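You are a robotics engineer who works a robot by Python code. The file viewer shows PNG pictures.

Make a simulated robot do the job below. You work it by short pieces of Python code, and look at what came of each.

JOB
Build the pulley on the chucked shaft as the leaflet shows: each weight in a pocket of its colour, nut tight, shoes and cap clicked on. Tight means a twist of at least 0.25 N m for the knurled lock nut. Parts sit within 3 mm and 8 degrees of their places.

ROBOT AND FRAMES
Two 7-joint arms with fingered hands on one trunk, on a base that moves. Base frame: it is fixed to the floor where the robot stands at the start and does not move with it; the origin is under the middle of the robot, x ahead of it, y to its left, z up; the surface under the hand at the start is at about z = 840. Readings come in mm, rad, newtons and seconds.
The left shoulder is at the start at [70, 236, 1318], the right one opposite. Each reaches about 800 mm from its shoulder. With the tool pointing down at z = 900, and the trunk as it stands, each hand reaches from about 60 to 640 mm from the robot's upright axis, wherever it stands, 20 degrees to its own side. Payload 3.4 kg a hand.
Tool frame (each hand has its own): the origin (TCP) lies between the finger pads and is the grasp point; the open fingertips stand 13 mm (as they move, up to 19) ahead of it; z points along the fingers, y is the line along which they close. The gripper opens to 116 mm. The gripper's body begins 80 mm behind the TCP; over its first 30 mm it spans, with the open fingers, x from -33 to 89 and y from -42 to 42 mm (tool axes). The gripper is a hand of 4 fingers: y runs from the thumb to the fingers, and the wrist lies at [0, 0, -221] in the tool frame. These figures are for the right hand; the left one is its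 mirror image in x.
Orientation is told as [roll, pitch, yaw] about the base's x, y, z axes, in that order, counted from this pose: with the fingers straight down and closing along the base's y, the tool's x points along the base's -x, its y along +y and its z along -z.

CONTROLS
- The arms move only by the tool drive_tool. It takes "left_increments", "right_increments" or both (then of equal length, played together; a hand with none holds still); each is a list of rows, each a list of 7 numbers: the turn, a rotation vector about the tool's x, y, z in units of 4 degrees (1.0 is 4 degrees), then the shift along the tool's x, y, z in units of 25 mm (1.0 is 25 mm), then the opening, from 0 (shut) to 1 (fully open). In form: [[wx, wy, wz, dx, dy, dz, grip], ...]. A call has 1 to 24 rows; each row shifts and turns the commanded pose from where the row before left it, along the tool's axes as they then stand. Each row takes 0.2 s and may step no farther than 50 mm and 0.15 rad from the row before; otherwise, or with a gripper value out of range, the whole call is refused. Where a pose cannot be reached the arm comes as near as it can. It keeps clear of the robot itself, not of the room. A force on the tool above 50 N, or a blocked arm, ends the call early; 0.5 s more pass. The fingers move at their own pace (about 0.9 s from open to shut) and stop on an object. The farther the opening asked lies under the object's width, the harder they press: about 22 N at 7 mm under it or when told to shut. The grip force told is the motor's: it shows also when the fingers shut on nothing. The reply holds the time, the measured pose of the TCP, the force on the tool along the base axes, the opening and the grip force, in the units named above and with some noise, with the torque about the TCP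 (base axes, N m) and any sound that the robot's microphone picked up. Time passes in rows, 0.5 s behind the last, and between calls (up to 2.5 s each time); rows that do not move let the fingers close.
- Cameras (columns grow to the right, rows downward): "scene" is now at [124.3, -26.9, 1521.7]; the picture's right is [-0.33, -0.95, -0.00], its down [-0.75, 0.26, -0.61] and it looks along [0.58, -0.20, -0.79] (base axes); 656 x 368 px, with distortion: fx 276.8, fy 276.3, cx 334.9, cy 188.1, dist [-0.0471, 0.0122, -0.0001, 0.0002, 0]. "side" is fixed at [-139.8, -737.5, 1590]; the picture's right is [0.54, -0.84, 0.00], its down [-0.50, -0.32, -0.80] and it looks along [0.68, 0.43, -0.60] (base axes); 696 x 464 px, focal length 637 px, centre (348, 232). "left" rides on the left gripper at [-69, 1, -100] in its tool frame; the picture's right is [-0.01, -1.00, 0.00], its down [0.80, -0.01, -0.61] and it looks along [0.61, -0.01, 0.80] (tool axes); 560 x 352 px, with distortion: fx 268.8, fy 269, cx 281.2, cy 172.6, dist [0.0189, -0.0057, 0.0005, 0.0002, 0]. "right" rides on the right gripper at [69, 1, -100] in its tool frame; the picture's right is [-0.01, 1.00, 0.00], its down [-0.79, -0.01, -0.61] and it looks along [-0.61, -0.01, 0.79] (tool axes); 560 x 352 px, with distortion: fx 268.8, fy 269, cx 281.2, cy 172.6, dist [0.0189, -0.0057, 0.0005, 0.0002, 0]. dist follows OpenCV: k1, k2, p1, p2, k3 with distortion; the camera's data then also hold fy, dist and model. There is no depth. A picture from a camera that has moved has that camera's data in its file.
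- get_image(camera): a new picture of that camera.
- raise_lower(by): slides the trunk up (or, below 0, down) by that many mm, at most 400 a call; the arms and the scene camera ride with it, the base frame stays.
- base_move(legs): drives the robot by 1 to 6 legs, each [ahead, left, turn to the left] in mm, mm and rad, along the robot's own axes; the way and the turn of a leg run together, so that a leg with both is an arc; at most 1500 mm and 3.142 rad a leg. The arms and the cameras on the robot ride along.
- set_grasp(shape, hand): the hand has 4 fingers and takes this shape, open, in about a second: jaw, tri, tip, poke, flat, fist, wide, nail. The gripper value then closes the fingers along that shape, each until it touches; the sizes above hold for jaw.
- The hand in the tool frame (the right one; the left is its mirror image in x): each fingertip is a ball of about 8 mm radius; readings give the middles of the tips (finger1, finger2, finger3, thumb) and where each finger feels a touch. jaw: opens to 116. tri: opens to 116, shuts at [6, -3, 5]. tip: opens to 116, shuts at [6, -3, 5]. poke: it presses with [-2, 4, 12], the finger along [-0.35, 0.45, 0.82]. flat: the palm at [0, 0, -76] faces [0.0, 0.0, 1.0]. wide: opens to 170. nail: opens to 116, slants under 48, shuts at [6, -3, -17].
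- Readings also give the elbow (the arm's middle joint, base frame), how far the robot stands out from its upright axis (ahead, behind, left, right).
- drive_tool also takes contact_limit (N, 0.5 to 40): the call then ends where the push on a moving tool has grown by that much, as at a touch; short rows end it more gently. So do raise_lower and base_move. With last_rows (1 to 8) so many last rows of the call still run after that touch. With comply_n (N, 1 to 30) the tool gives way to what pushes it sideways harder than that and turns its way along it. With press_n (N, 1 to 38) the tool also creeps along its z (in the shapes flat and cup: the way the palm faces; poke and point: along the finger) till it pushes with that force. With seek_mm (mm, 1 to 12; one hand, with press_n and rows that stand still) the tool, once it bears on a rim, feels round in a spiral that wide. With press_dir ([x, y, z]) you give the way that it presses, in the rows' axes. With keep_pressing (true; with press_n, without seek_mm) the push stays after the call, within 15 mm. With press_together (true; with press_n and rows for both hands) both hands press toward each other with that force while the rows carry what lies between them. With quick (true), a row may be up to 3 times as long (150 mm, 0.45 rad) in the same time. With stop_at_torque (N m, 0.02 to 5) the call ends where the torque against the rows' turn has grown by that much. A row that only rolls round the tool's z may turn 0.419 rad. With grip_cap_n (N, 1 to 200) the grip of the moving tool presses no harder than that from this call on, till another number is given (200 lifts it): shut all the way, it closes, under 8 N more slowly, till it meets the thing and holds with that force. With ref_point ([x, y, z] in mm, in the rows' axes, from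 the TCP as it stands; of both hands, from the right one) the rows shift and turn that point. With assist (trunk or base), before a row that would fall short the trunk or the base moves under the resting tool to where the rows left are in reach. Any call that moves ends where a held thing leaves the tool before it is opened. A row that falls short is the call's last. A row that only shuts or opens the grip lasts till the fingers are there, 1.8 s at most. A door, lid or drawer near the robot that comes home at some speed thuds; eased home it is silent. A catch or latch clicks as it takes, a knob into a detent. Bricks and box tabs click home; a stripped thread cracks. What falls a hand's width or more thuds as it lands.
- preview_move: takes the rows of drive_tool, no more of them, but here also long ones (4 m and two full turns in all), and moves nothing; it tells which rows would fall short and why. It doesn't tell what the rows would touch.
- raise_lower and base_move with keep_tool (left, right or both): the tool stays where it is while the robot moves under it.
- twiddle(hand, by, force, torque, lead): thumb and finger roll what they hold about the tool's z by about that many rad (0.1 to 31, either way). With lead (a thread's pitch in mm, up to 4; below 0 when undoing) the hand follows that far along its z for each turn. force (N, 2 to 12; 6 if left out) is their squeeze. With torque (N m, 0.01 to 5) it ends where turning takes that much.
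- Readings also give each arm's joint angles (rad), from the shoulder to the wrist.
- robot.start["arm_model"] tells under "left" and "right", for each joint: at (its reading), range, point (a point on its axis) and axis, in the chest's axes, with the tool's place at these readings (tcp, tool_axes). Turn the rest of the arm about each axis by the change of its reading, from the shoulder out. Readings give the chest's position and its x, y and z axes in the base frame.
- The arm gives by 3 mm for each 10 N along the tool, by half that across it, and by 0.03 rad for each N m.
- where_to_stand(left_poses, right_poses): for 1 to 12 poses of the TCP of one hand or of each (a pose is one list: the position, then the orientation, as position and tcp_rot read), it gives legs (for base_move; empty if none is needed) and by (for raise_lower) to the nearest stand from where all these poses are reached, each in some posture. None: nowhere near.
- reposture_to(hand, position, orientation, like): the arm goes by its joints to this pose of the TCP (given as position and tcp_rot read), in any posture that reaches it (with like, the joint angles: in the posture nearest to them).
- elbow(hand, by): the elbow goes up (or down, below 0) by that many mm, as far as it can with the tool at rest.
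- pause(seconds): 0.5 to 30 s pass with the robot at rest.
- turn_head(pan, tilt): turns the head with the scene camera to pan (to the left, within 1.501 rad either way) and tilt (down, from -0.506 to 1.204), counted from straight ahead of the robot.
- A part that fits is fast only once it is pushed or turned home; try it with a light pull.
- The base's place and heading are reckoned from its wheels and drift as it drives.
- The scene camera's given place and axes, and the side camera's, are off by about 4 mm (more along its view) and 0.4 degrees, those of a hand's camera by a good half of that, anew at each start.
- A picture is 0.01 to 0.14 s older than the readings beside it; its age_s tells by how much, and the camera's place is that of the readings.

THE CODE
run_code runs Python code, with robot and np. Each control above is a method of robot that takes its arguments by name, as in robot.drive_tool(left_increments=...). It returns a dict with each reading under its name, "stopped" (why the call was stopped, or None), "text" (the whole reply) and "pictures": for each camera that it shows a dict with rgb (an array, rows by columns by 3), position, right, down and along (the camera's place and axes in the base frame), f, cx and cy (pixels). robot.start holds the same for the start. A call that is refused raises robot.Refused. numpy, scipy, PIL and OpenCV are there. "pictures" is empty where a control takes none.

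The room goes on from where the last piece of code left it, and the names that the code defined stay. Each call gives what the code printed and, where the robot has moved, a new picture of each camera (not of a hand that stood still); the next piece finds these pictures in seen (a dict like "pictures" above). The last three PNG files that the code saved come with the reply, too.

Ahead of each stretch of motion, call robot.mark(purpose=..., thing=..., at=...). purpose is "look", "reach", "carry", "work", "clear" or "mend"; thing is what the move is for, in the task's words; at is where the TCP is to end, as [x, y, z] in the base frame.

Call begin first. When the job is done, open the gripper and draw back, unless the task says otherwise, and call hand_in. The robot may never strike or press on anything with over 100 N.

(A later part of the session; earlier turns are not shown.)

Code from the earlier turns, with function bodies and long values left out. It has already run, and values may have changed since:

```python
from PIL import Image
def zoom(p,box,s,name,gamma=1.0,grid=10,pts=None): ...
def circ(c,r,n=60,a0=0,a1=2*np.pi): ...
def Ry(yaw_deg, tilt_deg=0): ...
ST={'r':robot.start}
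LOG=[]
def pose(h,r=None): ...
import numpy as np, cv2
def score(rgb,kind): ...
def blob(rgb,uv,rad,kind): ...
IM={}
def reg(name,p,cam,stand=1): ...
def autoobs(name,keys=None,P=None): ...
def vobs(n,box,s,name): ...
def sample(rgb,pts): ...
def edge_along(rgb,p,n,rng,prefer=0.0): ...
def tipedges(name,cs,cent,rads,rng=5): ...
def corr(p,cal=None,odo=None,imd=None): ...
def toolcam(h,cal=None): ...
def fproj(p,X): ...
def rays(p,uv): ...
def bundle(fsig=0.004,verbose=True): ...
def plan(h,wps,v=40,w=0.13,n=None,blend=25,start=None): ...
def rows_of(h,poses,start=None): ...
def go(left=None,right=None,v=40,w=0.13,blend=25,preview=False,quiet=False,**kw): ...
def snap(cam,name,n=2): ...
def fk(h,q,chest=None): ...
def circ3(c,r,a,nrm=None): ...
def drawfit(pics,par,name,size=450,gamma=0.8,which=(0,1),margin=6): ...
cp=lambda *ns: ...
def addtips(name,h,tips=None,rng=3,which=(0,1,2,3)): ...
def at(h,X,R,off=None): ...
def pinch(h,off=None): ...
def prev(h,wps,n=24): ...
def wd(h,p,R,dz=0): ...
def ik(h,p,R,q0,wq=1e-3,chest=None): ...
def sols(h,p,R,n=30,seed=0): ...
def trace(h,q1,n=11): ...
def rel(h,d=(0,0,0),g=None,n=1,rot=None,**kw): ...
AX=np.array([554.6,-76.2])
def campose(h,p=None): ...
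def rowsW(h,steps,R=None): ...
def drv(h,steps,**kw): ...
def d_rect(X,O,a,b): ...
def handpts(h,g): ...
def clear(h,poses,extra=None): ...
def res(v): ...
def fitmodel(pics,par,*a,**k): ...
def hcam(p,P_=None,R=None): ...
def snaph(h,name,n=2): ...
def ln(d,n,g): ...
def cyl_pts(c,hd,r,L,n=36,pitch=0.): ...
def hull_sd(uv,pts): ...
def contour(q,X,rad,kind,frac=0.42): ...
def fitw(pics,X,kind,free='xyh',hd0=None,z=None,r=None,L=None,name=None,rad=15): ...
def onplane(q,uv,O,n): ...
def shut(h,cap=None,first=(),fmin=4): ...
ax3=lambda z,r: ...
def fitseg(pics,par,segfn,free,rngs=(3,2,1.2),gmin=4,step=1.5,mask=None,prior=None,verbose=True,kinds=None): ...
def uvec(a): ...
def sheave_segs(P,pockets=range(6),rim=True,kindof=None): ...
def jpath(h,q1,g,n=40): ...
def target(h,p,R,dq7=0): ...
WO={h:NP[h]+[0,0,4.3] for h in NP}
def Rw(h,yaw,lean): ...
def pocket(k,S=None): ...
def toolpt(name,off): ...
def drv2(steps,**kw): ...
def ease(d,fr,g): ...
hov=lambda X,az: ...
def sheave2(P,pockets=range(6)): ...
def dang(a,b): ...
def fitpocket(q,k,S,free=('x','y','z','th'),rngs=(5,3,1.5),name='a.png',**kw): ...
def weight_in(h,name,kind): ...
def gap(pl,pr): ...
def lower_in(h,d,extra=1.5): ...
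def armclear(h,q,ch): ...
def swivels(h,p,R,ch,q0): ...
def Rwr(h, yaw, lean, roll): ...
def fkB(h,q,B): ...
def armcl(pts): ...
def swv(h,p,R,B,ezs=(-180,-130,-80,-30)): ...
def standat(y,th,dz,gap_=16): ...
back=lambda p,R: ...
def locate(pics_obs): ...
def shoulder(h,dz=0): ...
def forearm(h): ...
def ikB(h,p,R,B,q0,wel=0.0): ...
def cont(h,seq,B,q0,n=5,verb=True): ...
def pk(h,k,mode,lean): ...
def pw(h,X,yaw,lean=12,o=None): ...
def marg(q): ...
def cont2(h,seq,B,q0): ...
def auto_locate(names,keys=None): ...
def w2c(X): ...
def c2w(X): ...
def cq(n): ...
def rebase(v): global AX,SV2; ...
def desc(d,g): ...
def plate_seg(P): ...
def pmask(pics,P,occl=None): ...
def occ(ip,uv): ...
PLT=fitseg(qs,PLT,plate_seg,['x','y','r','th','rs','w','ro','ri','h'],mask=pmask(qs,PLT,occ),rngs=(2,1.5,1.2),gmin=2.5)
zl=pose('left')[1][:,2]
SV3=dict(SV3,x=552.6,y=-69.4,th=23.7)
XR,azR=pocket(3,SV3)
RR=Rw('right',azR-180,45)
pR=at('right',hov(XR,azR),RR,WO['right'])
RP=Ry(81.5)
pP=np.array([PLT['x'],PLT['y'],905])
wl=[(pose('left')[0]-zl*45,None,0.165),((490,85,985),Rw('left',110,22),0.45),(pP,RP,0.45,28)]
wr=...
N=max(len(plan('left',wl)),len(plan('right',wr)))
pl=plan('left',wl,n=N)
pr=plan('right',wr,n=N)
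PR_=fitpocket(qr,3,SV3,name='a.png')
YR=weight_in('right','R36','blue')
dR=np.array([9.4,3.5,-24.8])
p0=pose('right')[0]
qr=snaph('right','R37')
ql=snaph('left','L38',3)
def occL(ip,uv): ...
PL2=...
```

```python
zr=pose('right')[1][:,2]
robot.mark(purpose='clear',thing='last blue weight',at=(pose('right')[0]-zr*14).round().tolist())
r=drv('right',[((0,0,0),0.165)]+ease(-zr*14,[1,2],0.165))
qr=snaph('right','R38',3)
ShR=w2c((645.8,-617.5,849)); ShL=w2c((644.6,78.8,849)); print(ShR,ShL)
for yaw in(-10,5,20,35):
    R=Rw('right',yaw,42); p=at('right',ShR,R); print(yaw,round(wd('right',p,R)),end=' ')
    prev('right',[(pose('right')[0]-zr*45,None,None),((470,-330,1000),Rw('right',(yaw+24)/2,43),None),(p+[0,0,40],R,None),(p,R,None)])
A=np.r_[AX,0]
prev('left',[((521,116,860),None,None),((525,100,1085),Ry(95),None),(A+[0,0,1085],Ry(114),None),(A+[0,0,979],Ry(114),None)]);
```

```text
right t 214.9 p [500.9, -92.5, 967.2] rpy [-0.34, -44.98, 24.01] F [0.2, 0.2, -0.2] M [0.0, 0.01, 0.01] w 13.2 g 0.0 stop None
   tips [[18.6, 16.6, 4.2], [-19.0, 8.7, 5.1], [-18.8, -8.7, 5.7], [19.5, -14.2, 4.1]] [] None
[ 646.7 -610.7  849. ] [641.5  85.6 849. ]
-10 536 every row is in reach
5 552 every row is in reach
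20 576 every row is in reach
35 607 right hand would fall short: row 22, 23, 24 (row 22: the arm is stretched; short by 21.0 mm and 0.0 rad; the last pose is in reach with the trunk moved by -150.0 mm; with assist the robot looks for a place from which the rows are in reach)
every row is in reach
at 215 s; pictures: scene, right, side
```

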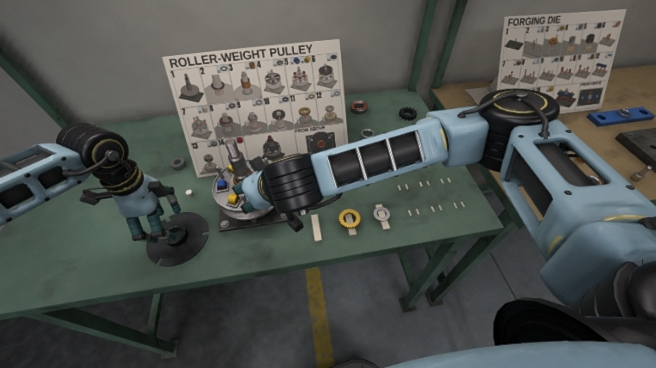

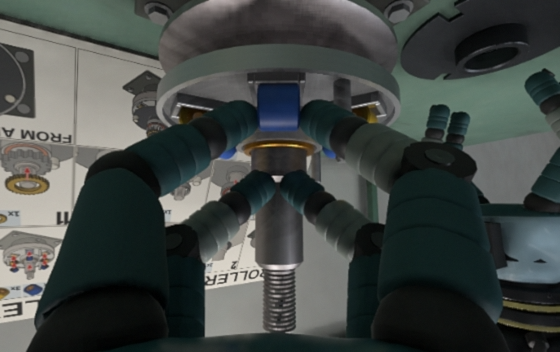

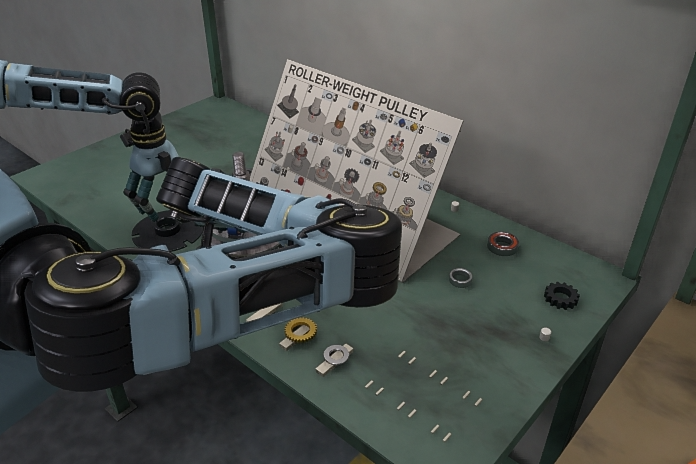

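```python
r=robot.get_image(camera='right'); print({k:r[k] for k in r if k.startswith('right')})
zoom(IM['R38'],(200,50,360,170),5,'a.png',0.6)
qr=snaph('right','R39',3); zoom(qr,(200,50,360,170),5,'b.png',0.6);
print([ (l['clock'],l['right_width'],l['right_grasp_force']) for l in LOG[-4:]])
```

```text
{}
[(207.1, 11.1, 11.9), (210.5, 11.1, 12.2), (213.1, 11.1, 11.5), (214.9, 13.2, 0.0)]
at 215 s; pictures: a.png, b.png
```

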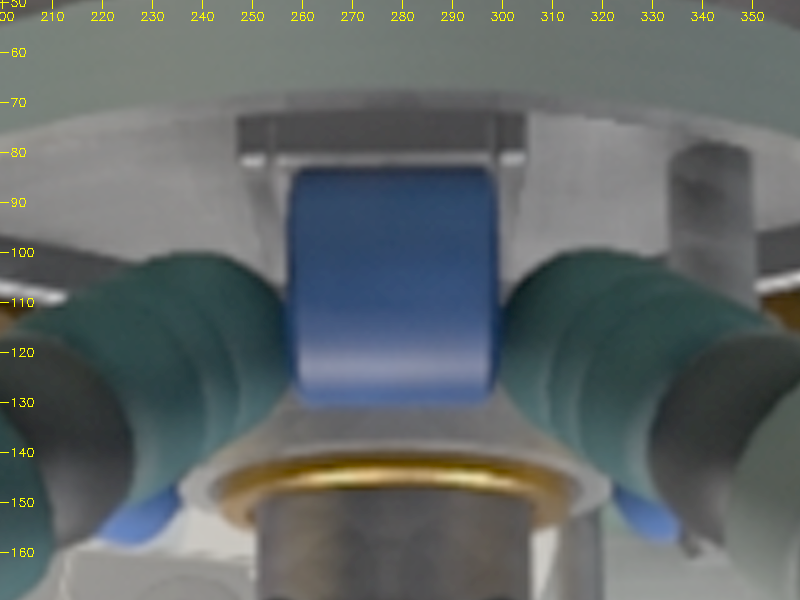

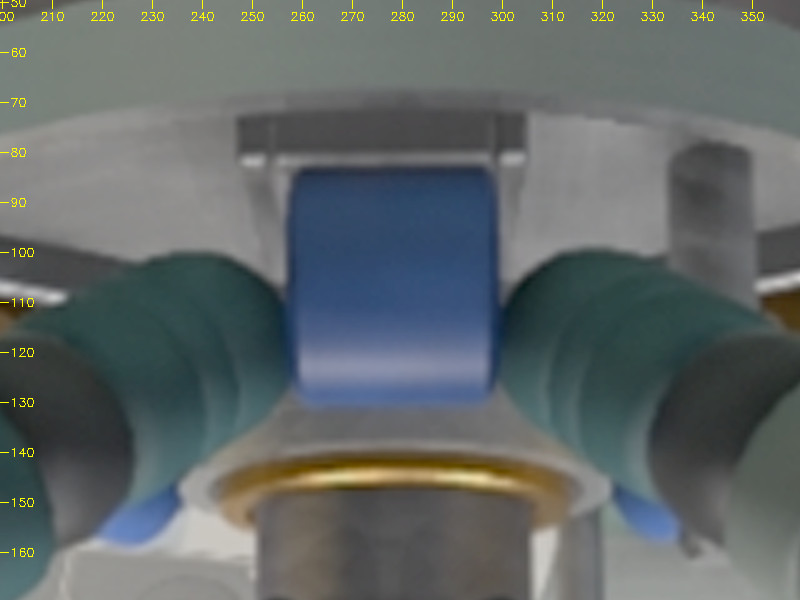

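```python
PR2=fitpocket(qr,3,PR_,name='a.png',free=('x','y','z','th'),prior=dict(z=1.0,th=0.7))
X0=toolpt('R39',(21,0,12))
f=fitw([qr],X0,'blue',free='xyzh',hd0=114,name='b.png')
Xw=np.array([f['x'],f['y'],f['z']]); P_,R_t=IM['R39']['tool']; print('in tool',(Xw-P_)@R_t)
d=pocket(3,PR2)[0]-Xw; print(d,'radial',d@uvec(204),'tang',d@uvec(294))
print(ST['r']['text'])
```

```text
{'x': 554.61, 'y': -68.47, 'z': 927.01, 'th': 23.42, 'rp': 52.03, 'a': 21.9, 'b': 18.9, 'hw': 6.0, 'rr': 73.8, 'hr': 4.5, 't': 2.3} n 58 mad 0.34
{'x': 497.0, 'y': -93.4, 'z': 944.3, 'h': 112.7, 'r': 10.2, 'L': 17.2, 'p': 0.0} mad 0.40
in tool [19.5  1.3 12.8]
[ 9.9  4.2 -7.3] radial -10.717042643061449 tang 0.1598158545663315
clock: 214.9
left_position: [523.4, 117.2, 904.7]
left_tcp_rot: [-0.003, 0.005, 1.423]
left_wrist_force: [0.8, 0.1, 0.3]
left_moment: [0.02, 0.02, 0.01]
left_width: 51.3
left_grasp_force: 0.0
left_shape: tip
left_fingertips: [[-19.2, 33.8, 5.6], [18.7, 34.3, 4.8], [19.5, -33.9, 5.6], [-17.8, -34.2, 4.8]]
left_joint angles: [1.522, 0.764, -1.747, 1.508, -1.592, 1.353, 0.599]
left_elbow: [281.3, 297.3, 1193.0]
right_position: [500.9, -92.5, 967.2]
right_tcp_rot: [-0.006, -0.785, 0.419]
right_wrist_force: [0.2, 0.2, -0.2]
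right_moment: [0.0, 0.01, 0.01]
right_width: 13.2
right_grasp_force: 0.0
right_shape: jaw
right_fingertips: [[18.6, 16.6, 4.2], [-19.0, 8.7, 5.1], [-18.8, -8.7, 5.7], [19.5, -14.2, 4.1]]
right_joint angles: [1.408, 0.524, -1.686, 2.033, -2.548, 1.176, 2.887]
right_elbow: [315.0, -456.9, 1163.8]
right joints allow a turn about the tool's z of: [0.698, -6.283]
trunk travel left (down, up): [-713.0, 227.0]
robot x, y, heading: [-4.3, -107.0, 0.002]
stands out: [595.0, 263.0, 475.0, 408.0]
chest position: [2.1, -107.6, 1208.0]
chest axes: [[1.0, 0.0013, -0.003], [-0.0013, 1.0, -0.0005], [0.003, 0.0005, 1.0]]
head pan, tilt: [-0.332, 0.911]
at 215 s; pictures: a.png, b.png
```

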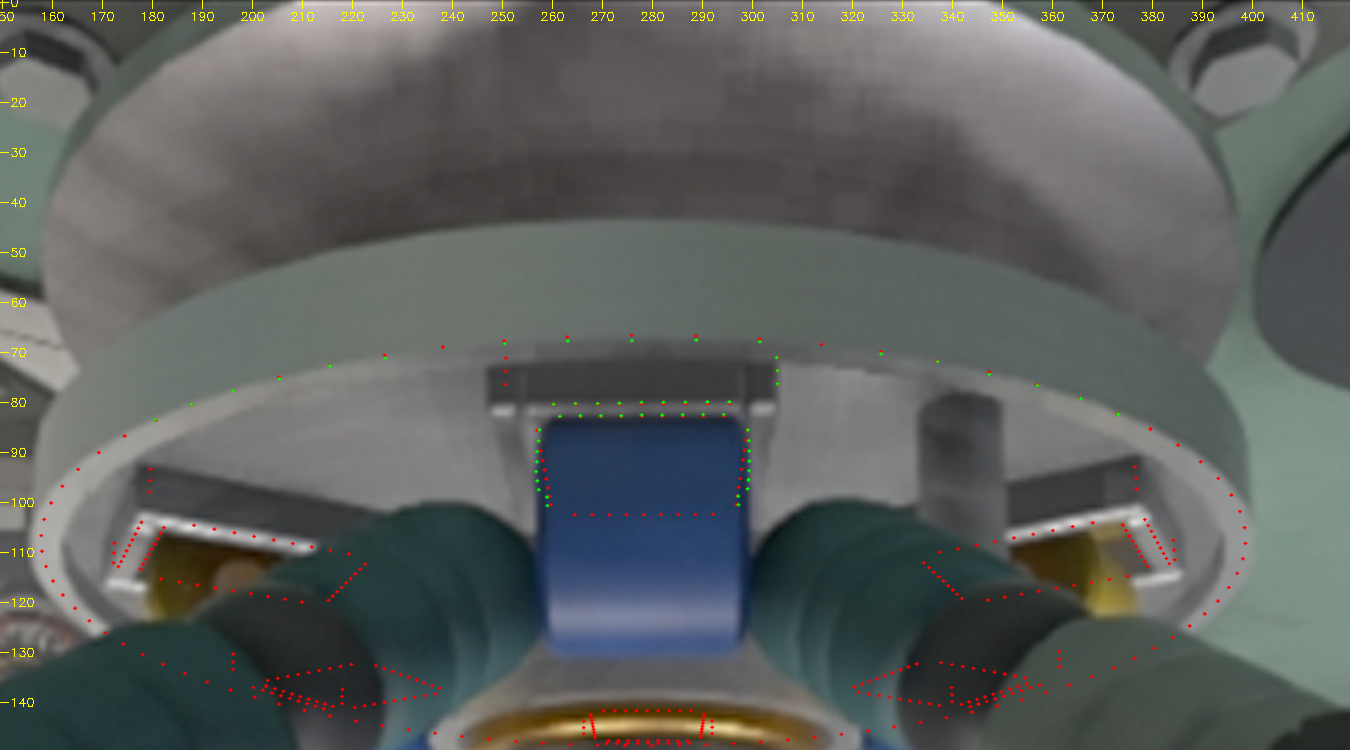

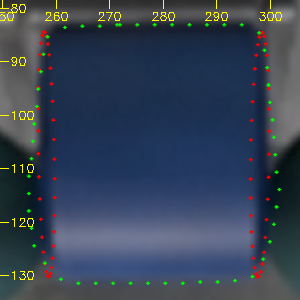

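```python
d=np.array([8.3,2.9,-5.0]); robot.mark(purpose='mend',thing='last blue weight',at=(pose('right')[0]+d).round().tolist())
r=drv('right',[(d*[.3,.3,.1],0.165),(d*[.4,.4,.35],0.165),(d*[.3,.3,.55],0.165),((0,0,0),0.205),((0,0,0),0.205)],contact_limit=4)
qr=snaph('right','R40',2); zoom(qr,(200,50,360,170),5,'a.png',0.6);
```

```text
right t 216.5 p [510.5, -87.9, 963.0] rpy [-0.29, -44.81, 24.01] F [0.8, -0.3, 0.5] M [0.03, 0.0, 0.01] w 23.0 g 0.1 stop None
   tips [[19.0, 18.6, 4.6], [-19.1, 18.2, 5.3], [-18.6, -20.3, 4.7], [18.6, -19.9, 4.9]] [] None
at 217 s; pictures: scene, right, side, a.png
```

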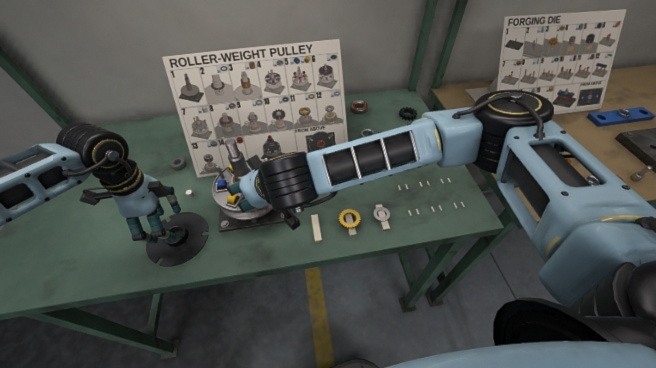

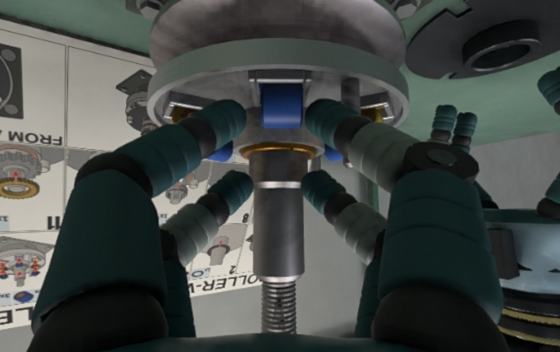

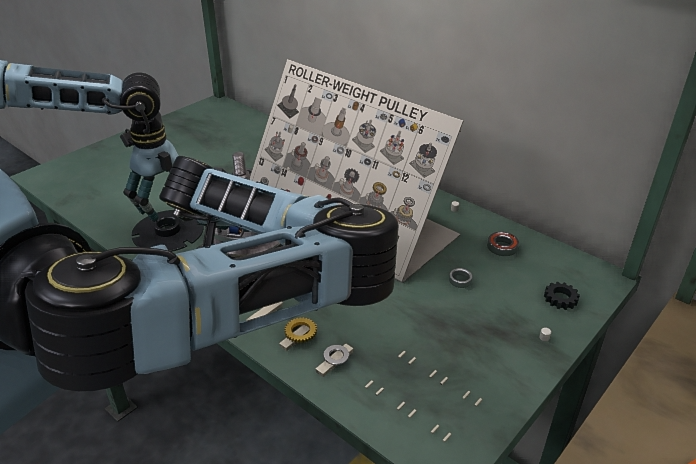

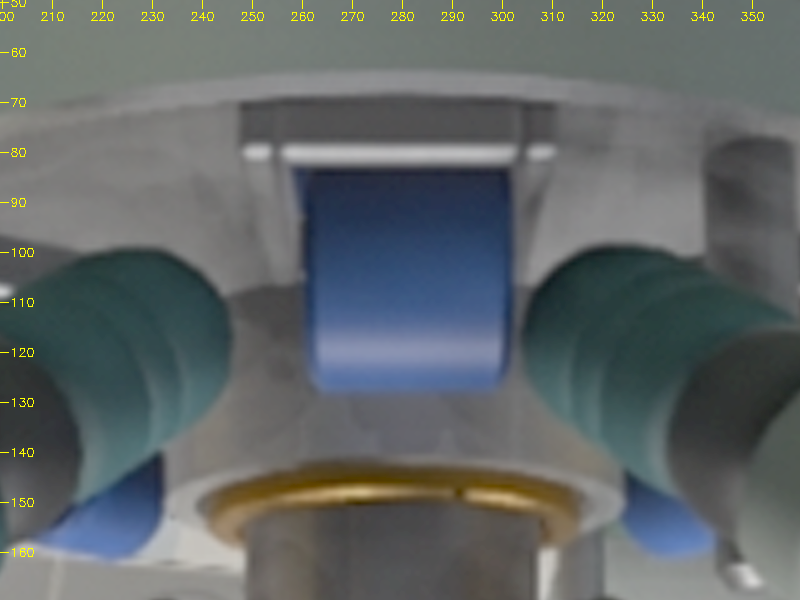

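```python
zr=pose('right')[1][:,2]
dl=np.array([PL2['x'],PL2['y'],860.0])-toolpt('L38',(0,0,0)); print(dl)
robot.mark(purpose='reach',thing='ramp plate',at=(pose('left')[0]+dl).round().tolist())
r=drv2({'left':desc(dl,0.45),'right':ease(-zr*30+[0,0,10],[1,2,2.5,1.5],0.205)})
qr=snaph('right','R41',3); ql=snaph('left','L39',3); snap('scene','s3c',2)
zoom(qr,(150,0,420,200),5,'a.png',0.6);
```

```text
[ -2.1  -0.8 -45.5]
left t 218.3 p [521.9, 116.3, 860.0] rpy [-0.06, 0.29, 81.53] F [0.4, -0.8, 0.9] M [0.02, -0.03, 0.0] w 51.3 g 0.0 stop None
   tips [[-19.2, 33.8, 5.6], [18.7, 34.3, 4.8], [19.5, -33.9, 5.6], [-17.8, -34.2, 4.8]] None
right t 218.3 p [490.7, -98.5, 992.5] rpy [-0.29, -44.81, 24.01] F [-0.3, 0.1, 0.2] M [-0.03, -0.01, 0.02] w 23.0 g 0.0 stop None
   tips [[18.7, 19.5, 5.3], [-18.9, 20.0, 4.9], [-18.6, -20.3, 4.7], [18.6, -19.9, 4.9]] None
at 218 s; pictures: scene, right, left, side, a.png
```

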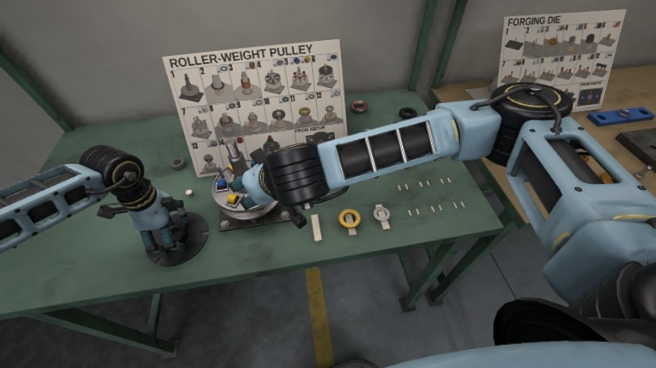

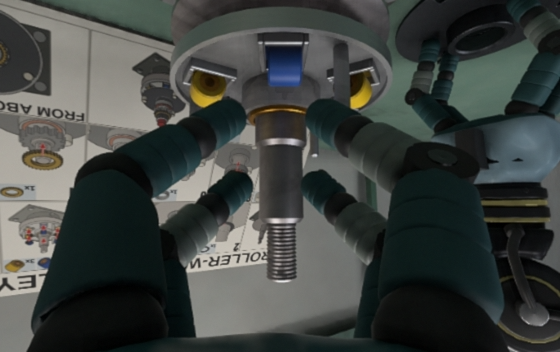

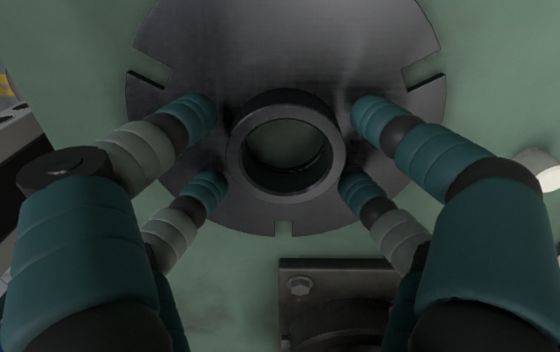

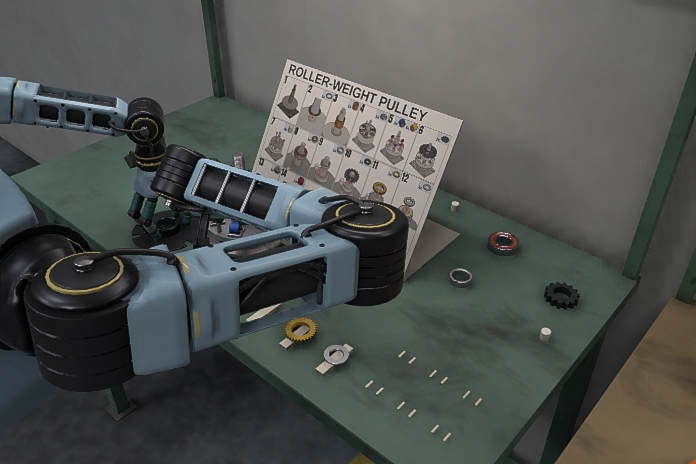

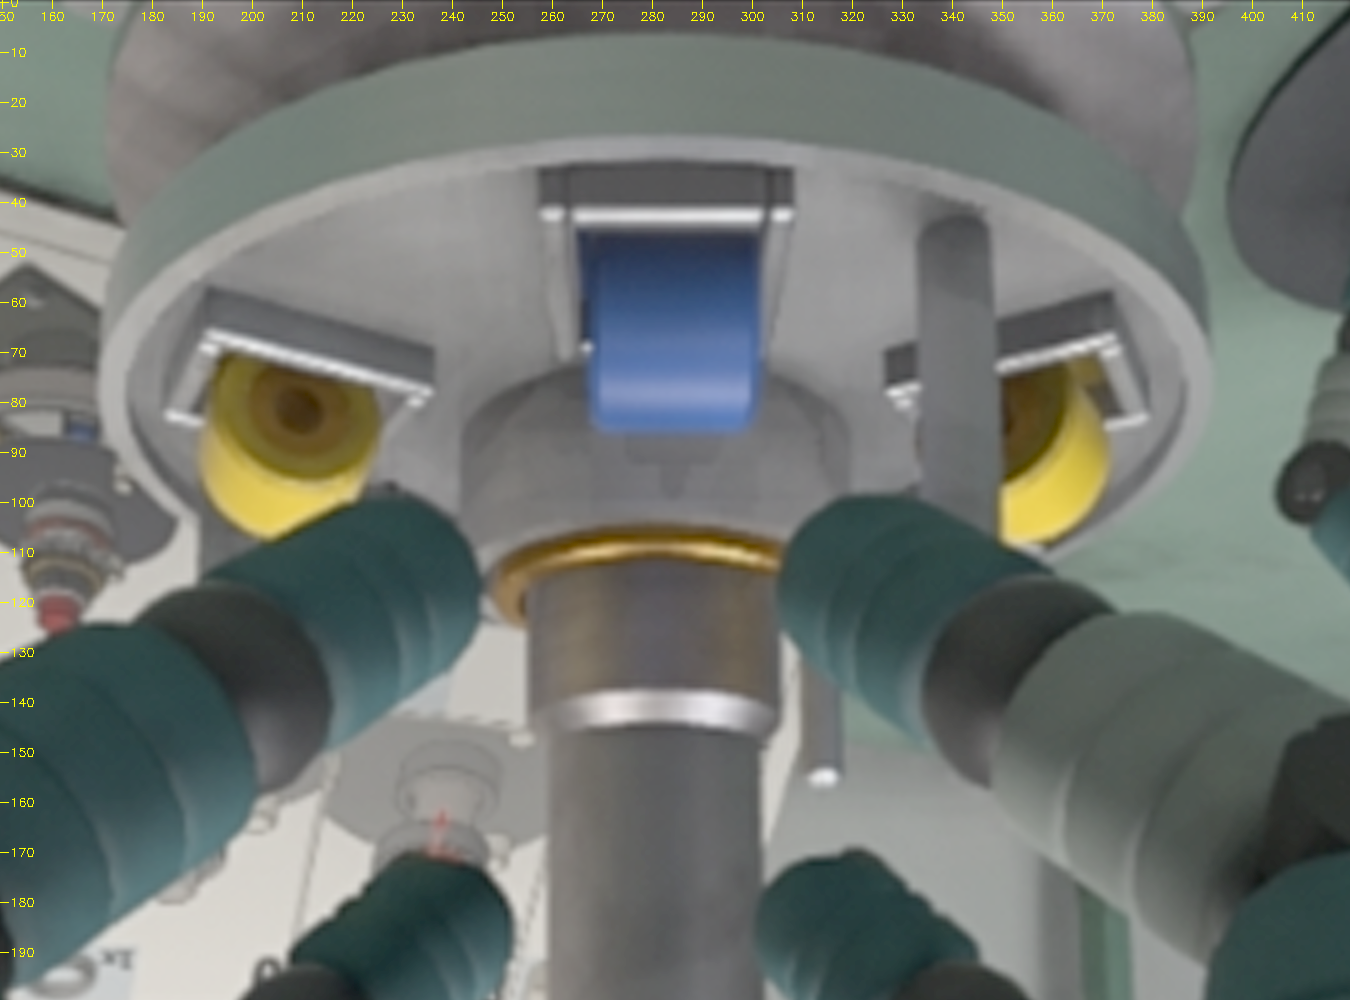

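```python
SV4=fitpocket(qr,3,dict(PR_,x=552.7,y=-69),name='a.png')
robot.mark(purpose='reach',thing='ramp plate',at=pose('left')[0].round().tolist())
r=shut('left',cap=22,first=[((0,0,0),0.36)],fmin=12)
ql=snaph('left','L40',3)
def occL2(ip,uv): return uv[1]>92 and abs(uv[0]-283)>48
PL3=fitseg([ql],dict(PL2),plate_seg,['x','y','z','th'],mask=pmask([ql],PL2,occL2),rngs=(5,3,1.5),gmin=2.5)
P_,R_t=IM['L40']['tool']; print((np.array([PL3['x'],PL3['y'],PL3['z']])-P_)@R_t)
zoom(ql,(110,0,460,250),4,'b.png',0.6,pts=PL3['_draw'][0]);
```

```text
{'x': 551.86, 'y': -69.49, 'z': 928.28, 'th': 22.32, 'rp': 52.03, 'a': 21.9, 'b': 18.9, 'hw': 6.0, 'rr': 73.8, 'hr': 4.5, 't': 2.3} n 124 mad 0.28
left t 219.5 p [522.1, 116.1, 859.5] rpy [-0.06, 0.29, 81.42] F [0.7, 0.4, -0.2] M [0.02, 0.02, -0.08] w 33.6 g 22.0 stop None
   tips [[-19.0, 22.9, 4.1], [18.6, 20.7, 3.8], [19.1, -21.0, 4.4], [-18.9, -22.7, 3.3]] [] [[-15.7, 19.3, 4.3], [14.3, 18.0, 4.3], [15.3, -18.6, 4.5], [-15.5, -19.9, 3.6]]
{'x': 521.81, 'y': 116.31, 'z': 841.98, 'r': 70.66, 'th': 21.61, 'rs': 54.92, 'w': 10.04, 'ro': 24.67, 'ri': 19.67, 'h': 18.08} n 115 mad 0.21
[-0.2 -0.3 17.5]
at 220 s; pictures: scene, left, side, a.png, b.png
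```

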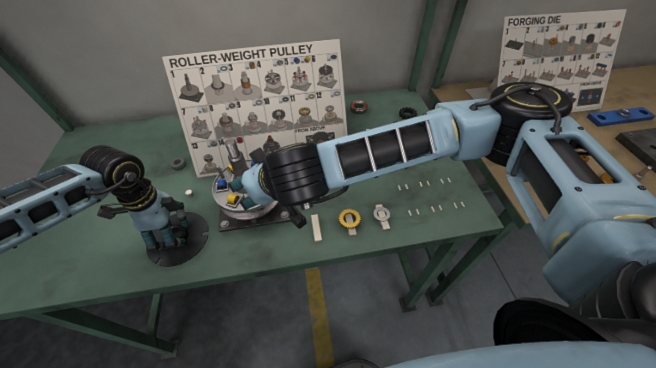

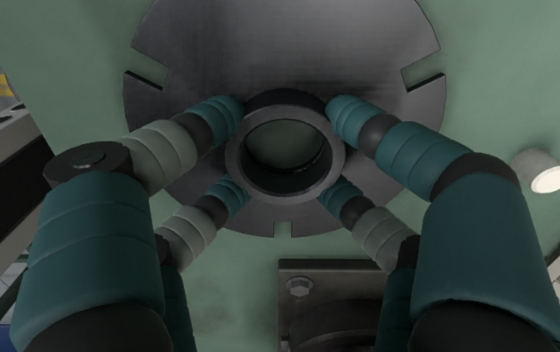

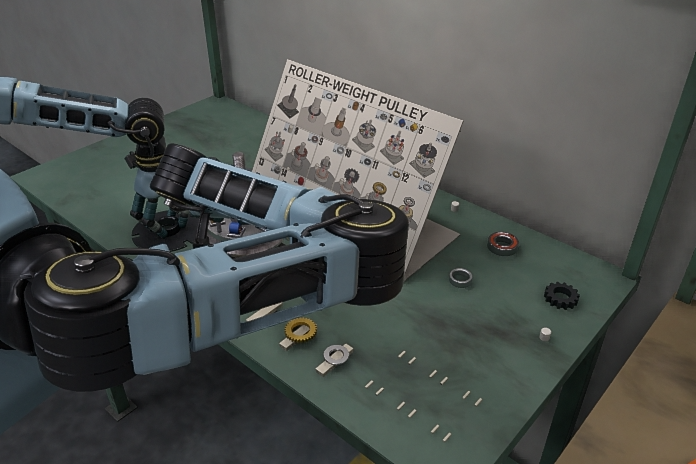

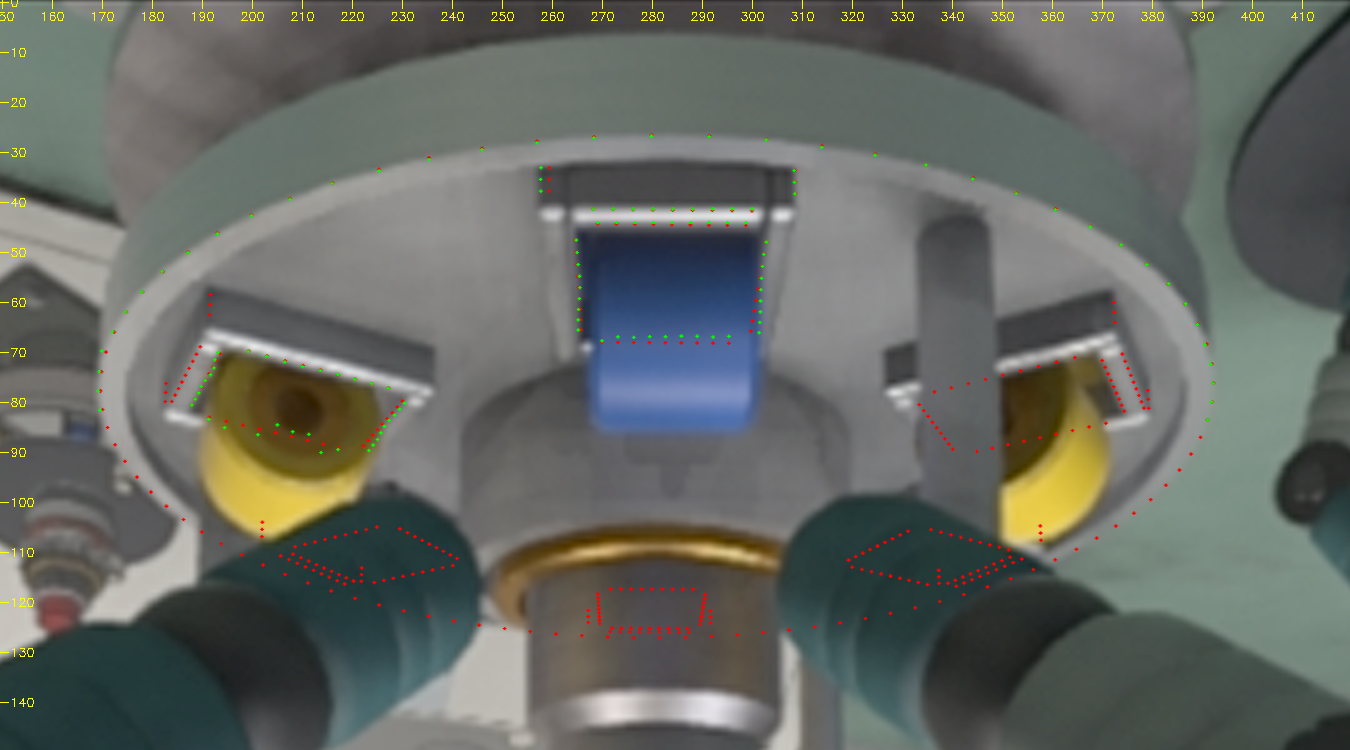

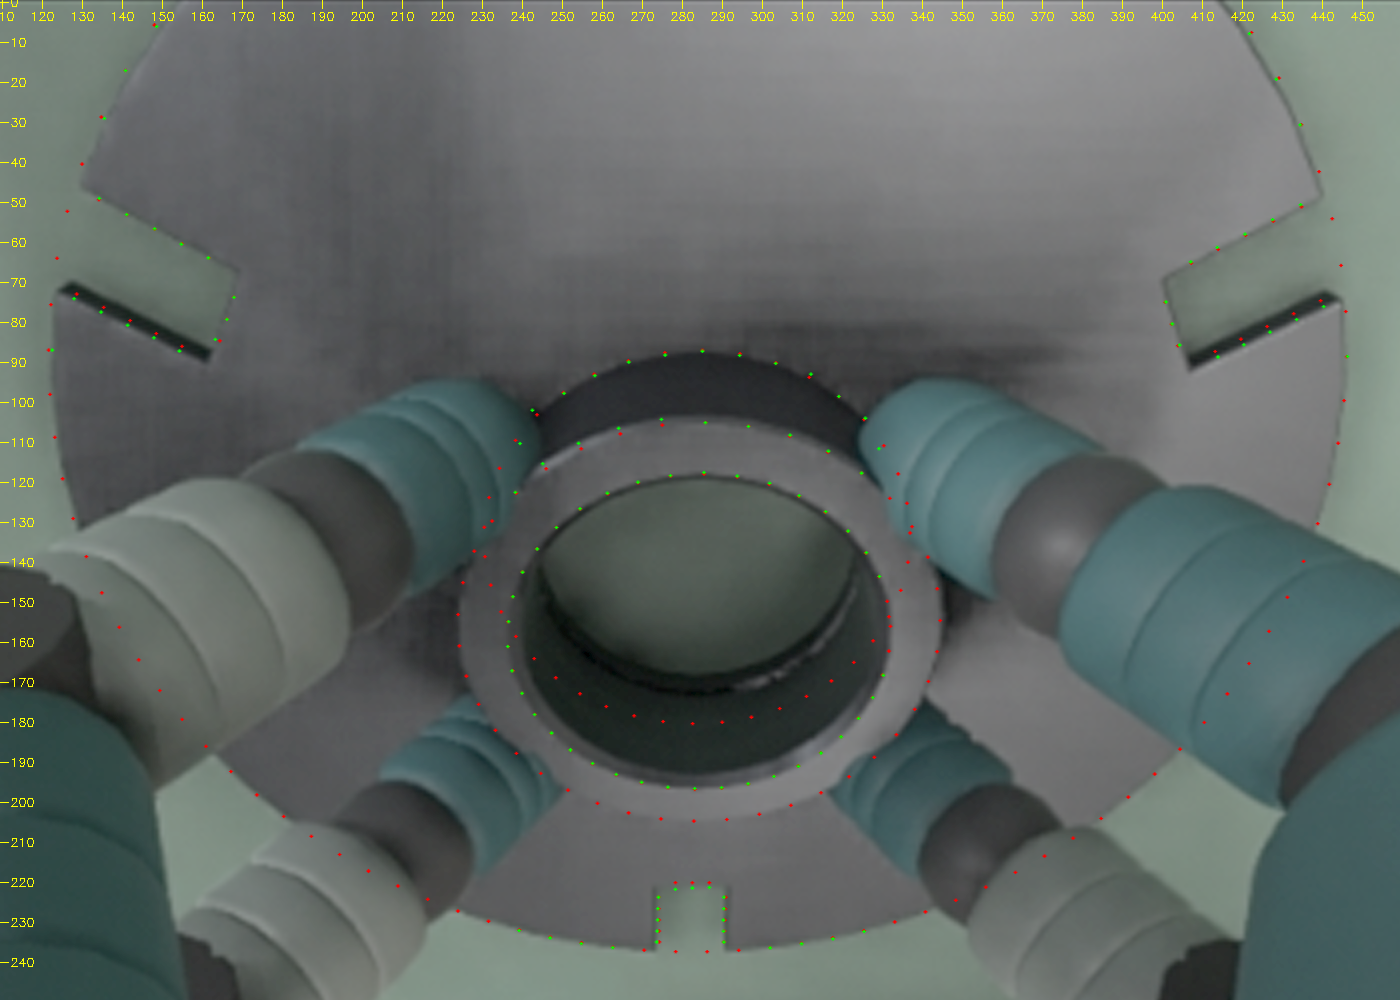

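```python
A=np.r_[AX,0]; zr=pose('right')[1][:,2]
wl=[(pose('left')[0]+[0,0,45],None,None,25),((528,80,1020),Ry(95),None),((535,45,1088),Ry(102),None),(A+[0,0,1085],Ry(112.4),None,30)]
RS=Rw('right',5,42); pS=at('right',np.r_[ShR[:2],850+35],RS)
wr=[(pose('right')[0]-zr*25+[0,-25,0],None,0.205),((475,-320,1000),Rw('right',15,43),0.25),(pS+[-22,12,28],RS,0.25),(pS,RS,0.25,25)]
N=max(len(plan('left',wl)),len(plan('right',wr))); pl=plan('left',wl,n=N);pr=plan('right',wr,n=N); clear('left',[(p,R,0.3) for p,R,g in pl]); clear('right',pr); g_=gap(pl,pr); print(N,g_)
print([(round(np.linalg.norm(p[:2]-AX)),round(p[2]-19.5)) for p,R,g in pl])
r=go(left=wl,right=wr,preview=True)
assert r['text'].startswith('every')
robot.mark(purpose='carry',thing='ramp plate',at=(A+[0,0,1085]).round().tolist())
r=go(left=wl,right=wr)
ql=snaph('left','L41',3); qr=snaph('right','R42',3)
```

```text
left clear {'leaf': 136, 'shaft': 17, 'table': 15, 'disc': 61, 'wall': 386} wrist dist 457 532
right clear {'leaf': 136, 'shaft': 42, 'table': 37, 'disc': 17, 'wall': 228} wrist dist 264 541
17 153.68228501200593
[(188, 848), (188, 866), (187, 886), (181, 907), (173, 933), (165, 959), (157, 985), (147, 1010), (134, 1034), (122, 1055), (105, 1066), (84, 1068), (64, 1067), (44, 1067), (23, 1066), (7, 1066), (0, 1066)]
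17 rows; every row is in reach
left fingertips at the last pose, as now bent (base frame): [[523.0, -62.0, 1081.0], [539.0, -96.0, 1081.0], [579.0, -80.0, 1081.0], [565.0, -44.0, 1082.0]]
right fingertips at the last pose, as now bent (base frame): [[645.0, -590.0, 884.0], [673.0, -587.0, 909.0], [676.0, -627.0, 909.0], [648.0, -630.0, 883.0]]
left t 224.5 p [550.8, -70.5, 1084.9] rpy [-0.17, -0.34, 112.13] F [0.4, -0.8, -5.5] M [0.02, 0.0, 0.01] w 33.1 g 22.3 stop None
   err [-1.6 -0.6 -0.1] [0.38, -0.03, -0.27] tips [[-19.6, 22.1, 4.4], [18.6, 20.7, 3.8], [19.1, -21.0, 4.4], [-18.9, -22.7, 3.3]] q [1.782, 0.164, -1.567, 1.038, -1.414, 1.709, 1.271]
right t 224.5 p [658.1, -610.0, 898.5] rpy [0.17, -42.23, 5.04] F [0.6, 0.0, 0.9] M [0.01, -0.02, 0.01] w 27.0 g 0.1 stop None
   err [ 0.7 -0.3 -2.6] [0.15, -0.21, 0.16] tips [[19.3, 22.0, 5.2], [-19.5, 21.7, 4.2], [-18.9, -22.3, 5.1], [19.1, -21.8, 5.3]] q [1.262, 1.054, -1.564, 0.969, -1.314, 0.548, 1.239]
["left joints allow a turn about the tool's z of: [4.189, -1.745]", "right joints allow a turn about the tool's z of: [2.094, -4.189]"]
at 224 s; pictures: scene, right, left, side
```

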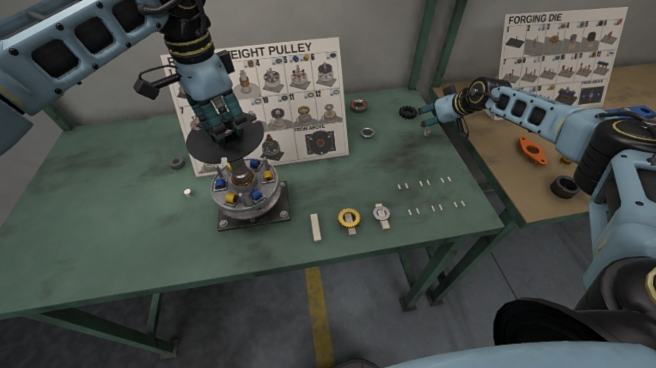

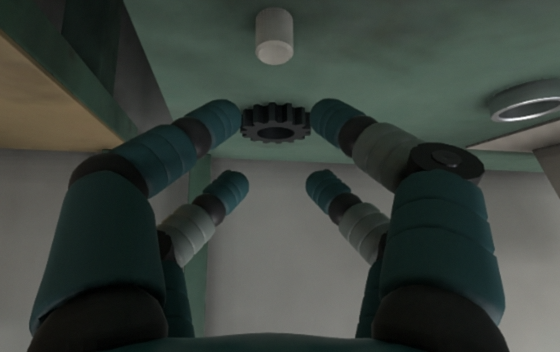

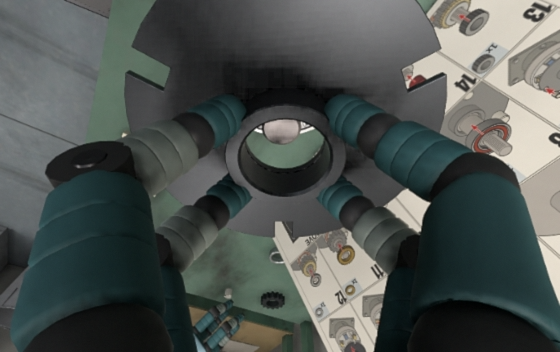

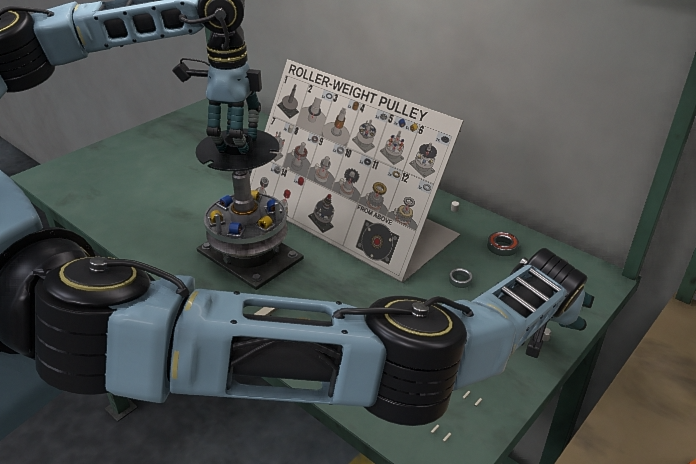

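```python
P_,R_t=IM['L41']['tool']; c=P_+R_t@[-0.2,-0.3,17.5]
PL4=dict(PL3,x=c[0],y=c[1],z=c[2],th=52.3,tx=0,ty=0)
PL4=fitseg([ql],PL4,plate_seg,['x','y','z','th','tx','ty'],mask=pmask([ql],PL4,occL2),rngs=(3,2,1.2),gmin=2.5)
print('plate in tool',(np.array([PL4['x'],PL4['y'],PL4['z']])-P_)@R_t)
top=fitmodel([ql],dict(x=AX[0],y=AX[1],z=1057.5,r=8.5),[('z','r','far')],['x','y'],rngs=(5,3,1.5))
zoom(ql,(225,95,345,210),8,'a.png',0.7,pts=top['_draw'][0])
snap('scene','s3d',4); snap('side','d3d',4); qs=[cq('s3d'),cq('d3d')]
def posts_seg(P):
    X=[];T=[];tags=[]
    for k in range(3):
        c=np.array([P['x'],P['y'],0])+uvec(P['th']+120*k)*P['rp']
        X.append(c+[0,0,P['zt']]);X.append(c+[0,0,928.3])
    return np.array(X)
PO=dict(x=551.9,y=-69.5,th=52.4,rp=60.5,zt=965)
o1=zoom(qs[0],(180,110,290,215),7,None,0.7,pts=[fproj(qs[0],posts_seg(PO)),fproj(qs[0],plate_seg(PL4)[0][:129])])
o2=zoom(qs[1],(185,130,295,235),7,None,0.7,pts=[fproj(qs[1],posts_seg(PO)),fproj(qs[1],plate_seg(PL4)[0][:129])])
Image.fromarray(np.hstack([o1,o2])).save('b.png')
```

```text
{'x': 551.78, 'y': -70.03, 'z': 1066.82, 'r': 70.66, 'th': 52.26, 'rs': 54.92, 'w': 10.04, 'ro': 24.67, 'ri': 19.67, 'h': 18.08, 'tx': 0.44, 'ty': -0.22} n 111 mad 0.28
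plate in tool [ 0.1 -0.6 17.9]
{'x': 549.79, 'y': -69.7, 'z': 1057.5, 'r': 8.5} n 24 mad 0.16
at 224 s; pictures: a.png, b.png
```

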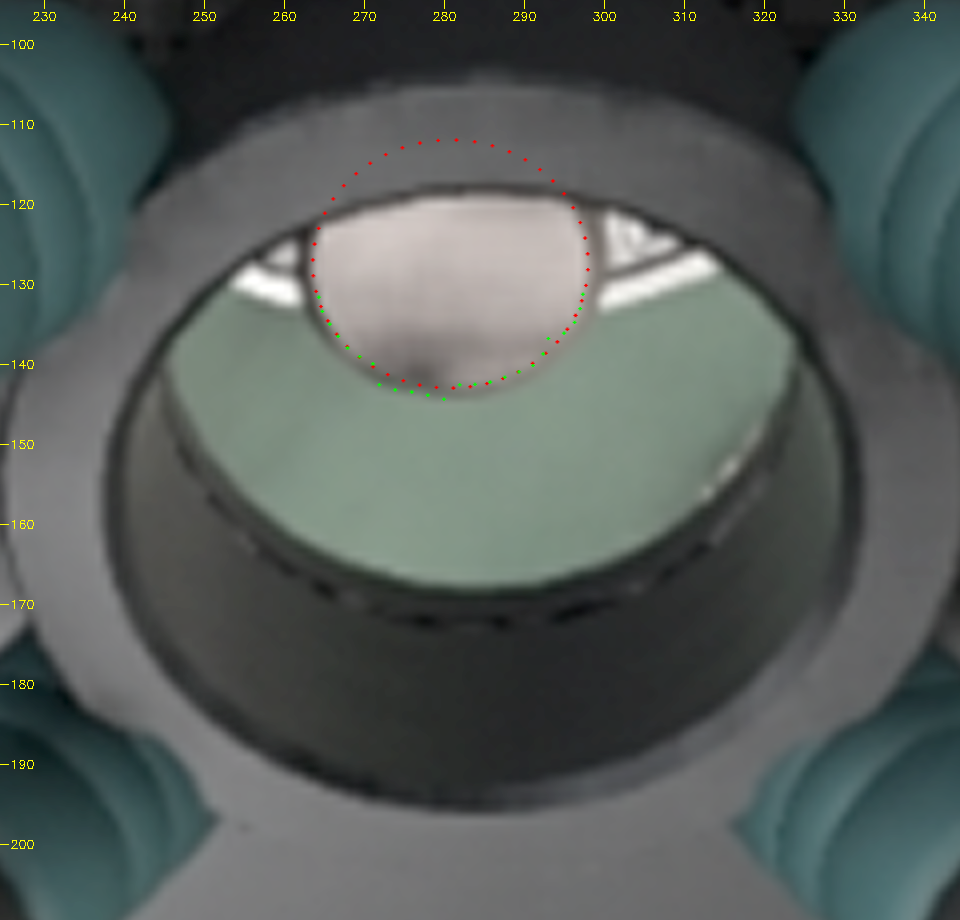

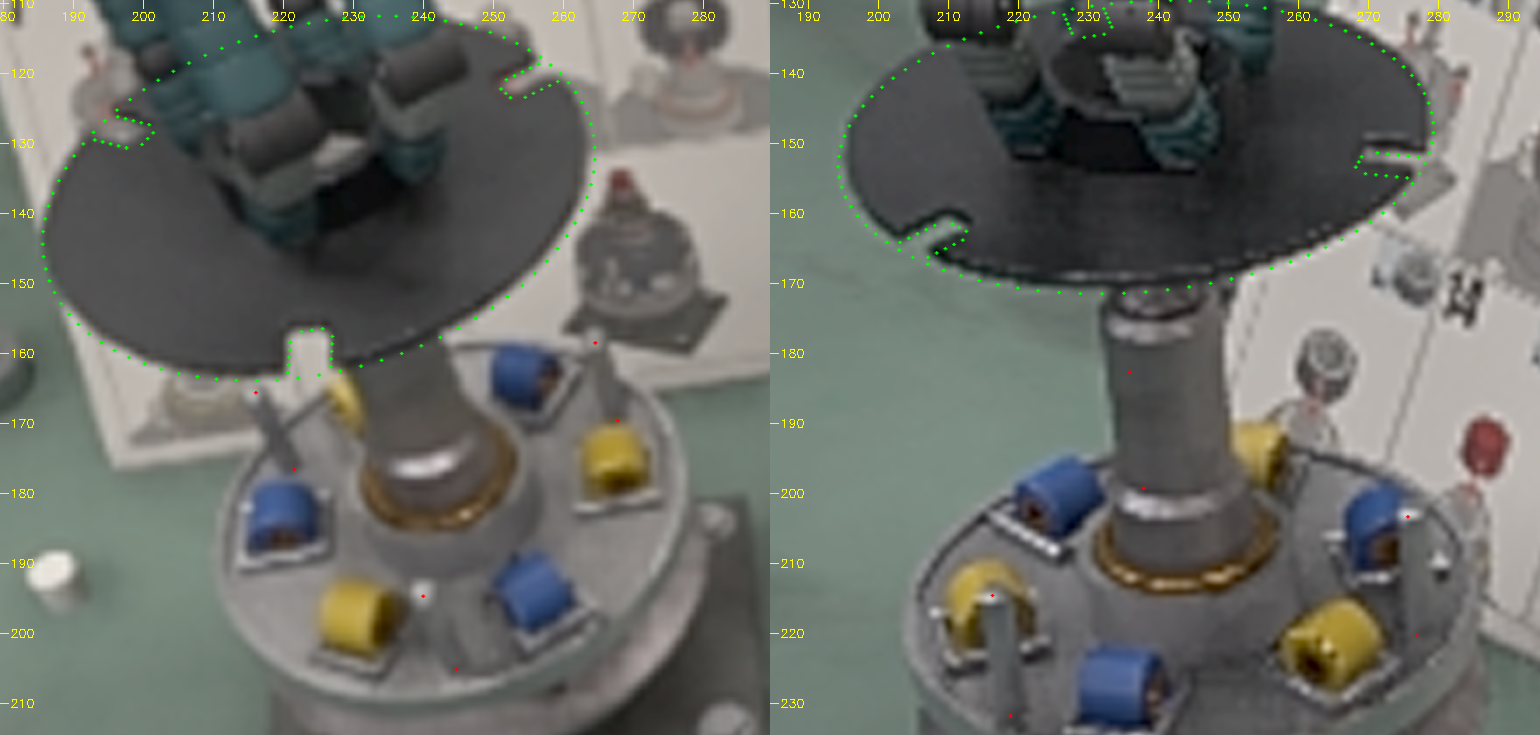

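```python
robot.mark(purpose='carry',thing='ramp plate',at=[550,-70,994])
d=np.array([-1.3,-0.1,0]); z0=pose('left')[0][2]
r=drv('left',[(d+[0,0,-6],0)]+ease((0,0,-(z0-6-995)),[2,3,3,3,2,1],0))
ql=snaph('left','L42',3)
P_,R_t=IM['L42']['tool']; c=P_+R_t@[0.0,-0.5,17.7]; PL5=dict(PL4,x=c[0],y=c[1],z=c[2])
PL5=fitseg([ql],PL5,plate_seg,['x','y','z','th'],mask=pmask([ql],PL5,lambda ip,uv:uv[1]>92),rngs=(3,2,1.2),gmin=2.5,prior=dict(z=1))
tops=posts_seg(PO)[::2]
zoom(ql,(100,10,470,260),3.8,'a.png',0.7,pts=[np.vstack([fproj(ql,circ(t,3.2,16)) for t in tops]),np.vstack([fproj(ql,circ(np.r_[AX,z],r_,40)) for z,r_ in((1057.5,8.5),(1018,14.3))])]);
```

```text
left t 226.5 p [550.6, -72.9, 995.1] rpy [0.0, -0.17, 112.64] F [0.7, -0.2, -5.0] M [0.01, 0.04, -0.02] w 33.1 g 21.8 stop None
   tips [[-19.6, 22.1, 4.4], [18.6, 20.7, 3.8], [19.1, -21.0, 4.4], [-18.9, -22.7, 3.3]] [] [[-15.2, 19.1, 4.1], [15.5, 18.0, 3.9], [14.6, -18.9, 3.9], [-15.4, -20.5, 2.8]]
{'x': 551.96, 'y': -72.69, 'z': 977.7, 'r': 70.66, 'th': 52.66, 'rs': 54.92, 'w': 10.04, 'ro': 24.67, 'ri': 19.67, 'h': 18.08, 'tx': 0.44, 'ty': -0.22} n 39 mad 0.36
at 227 s; pictures: scene, left, side, a.png
```

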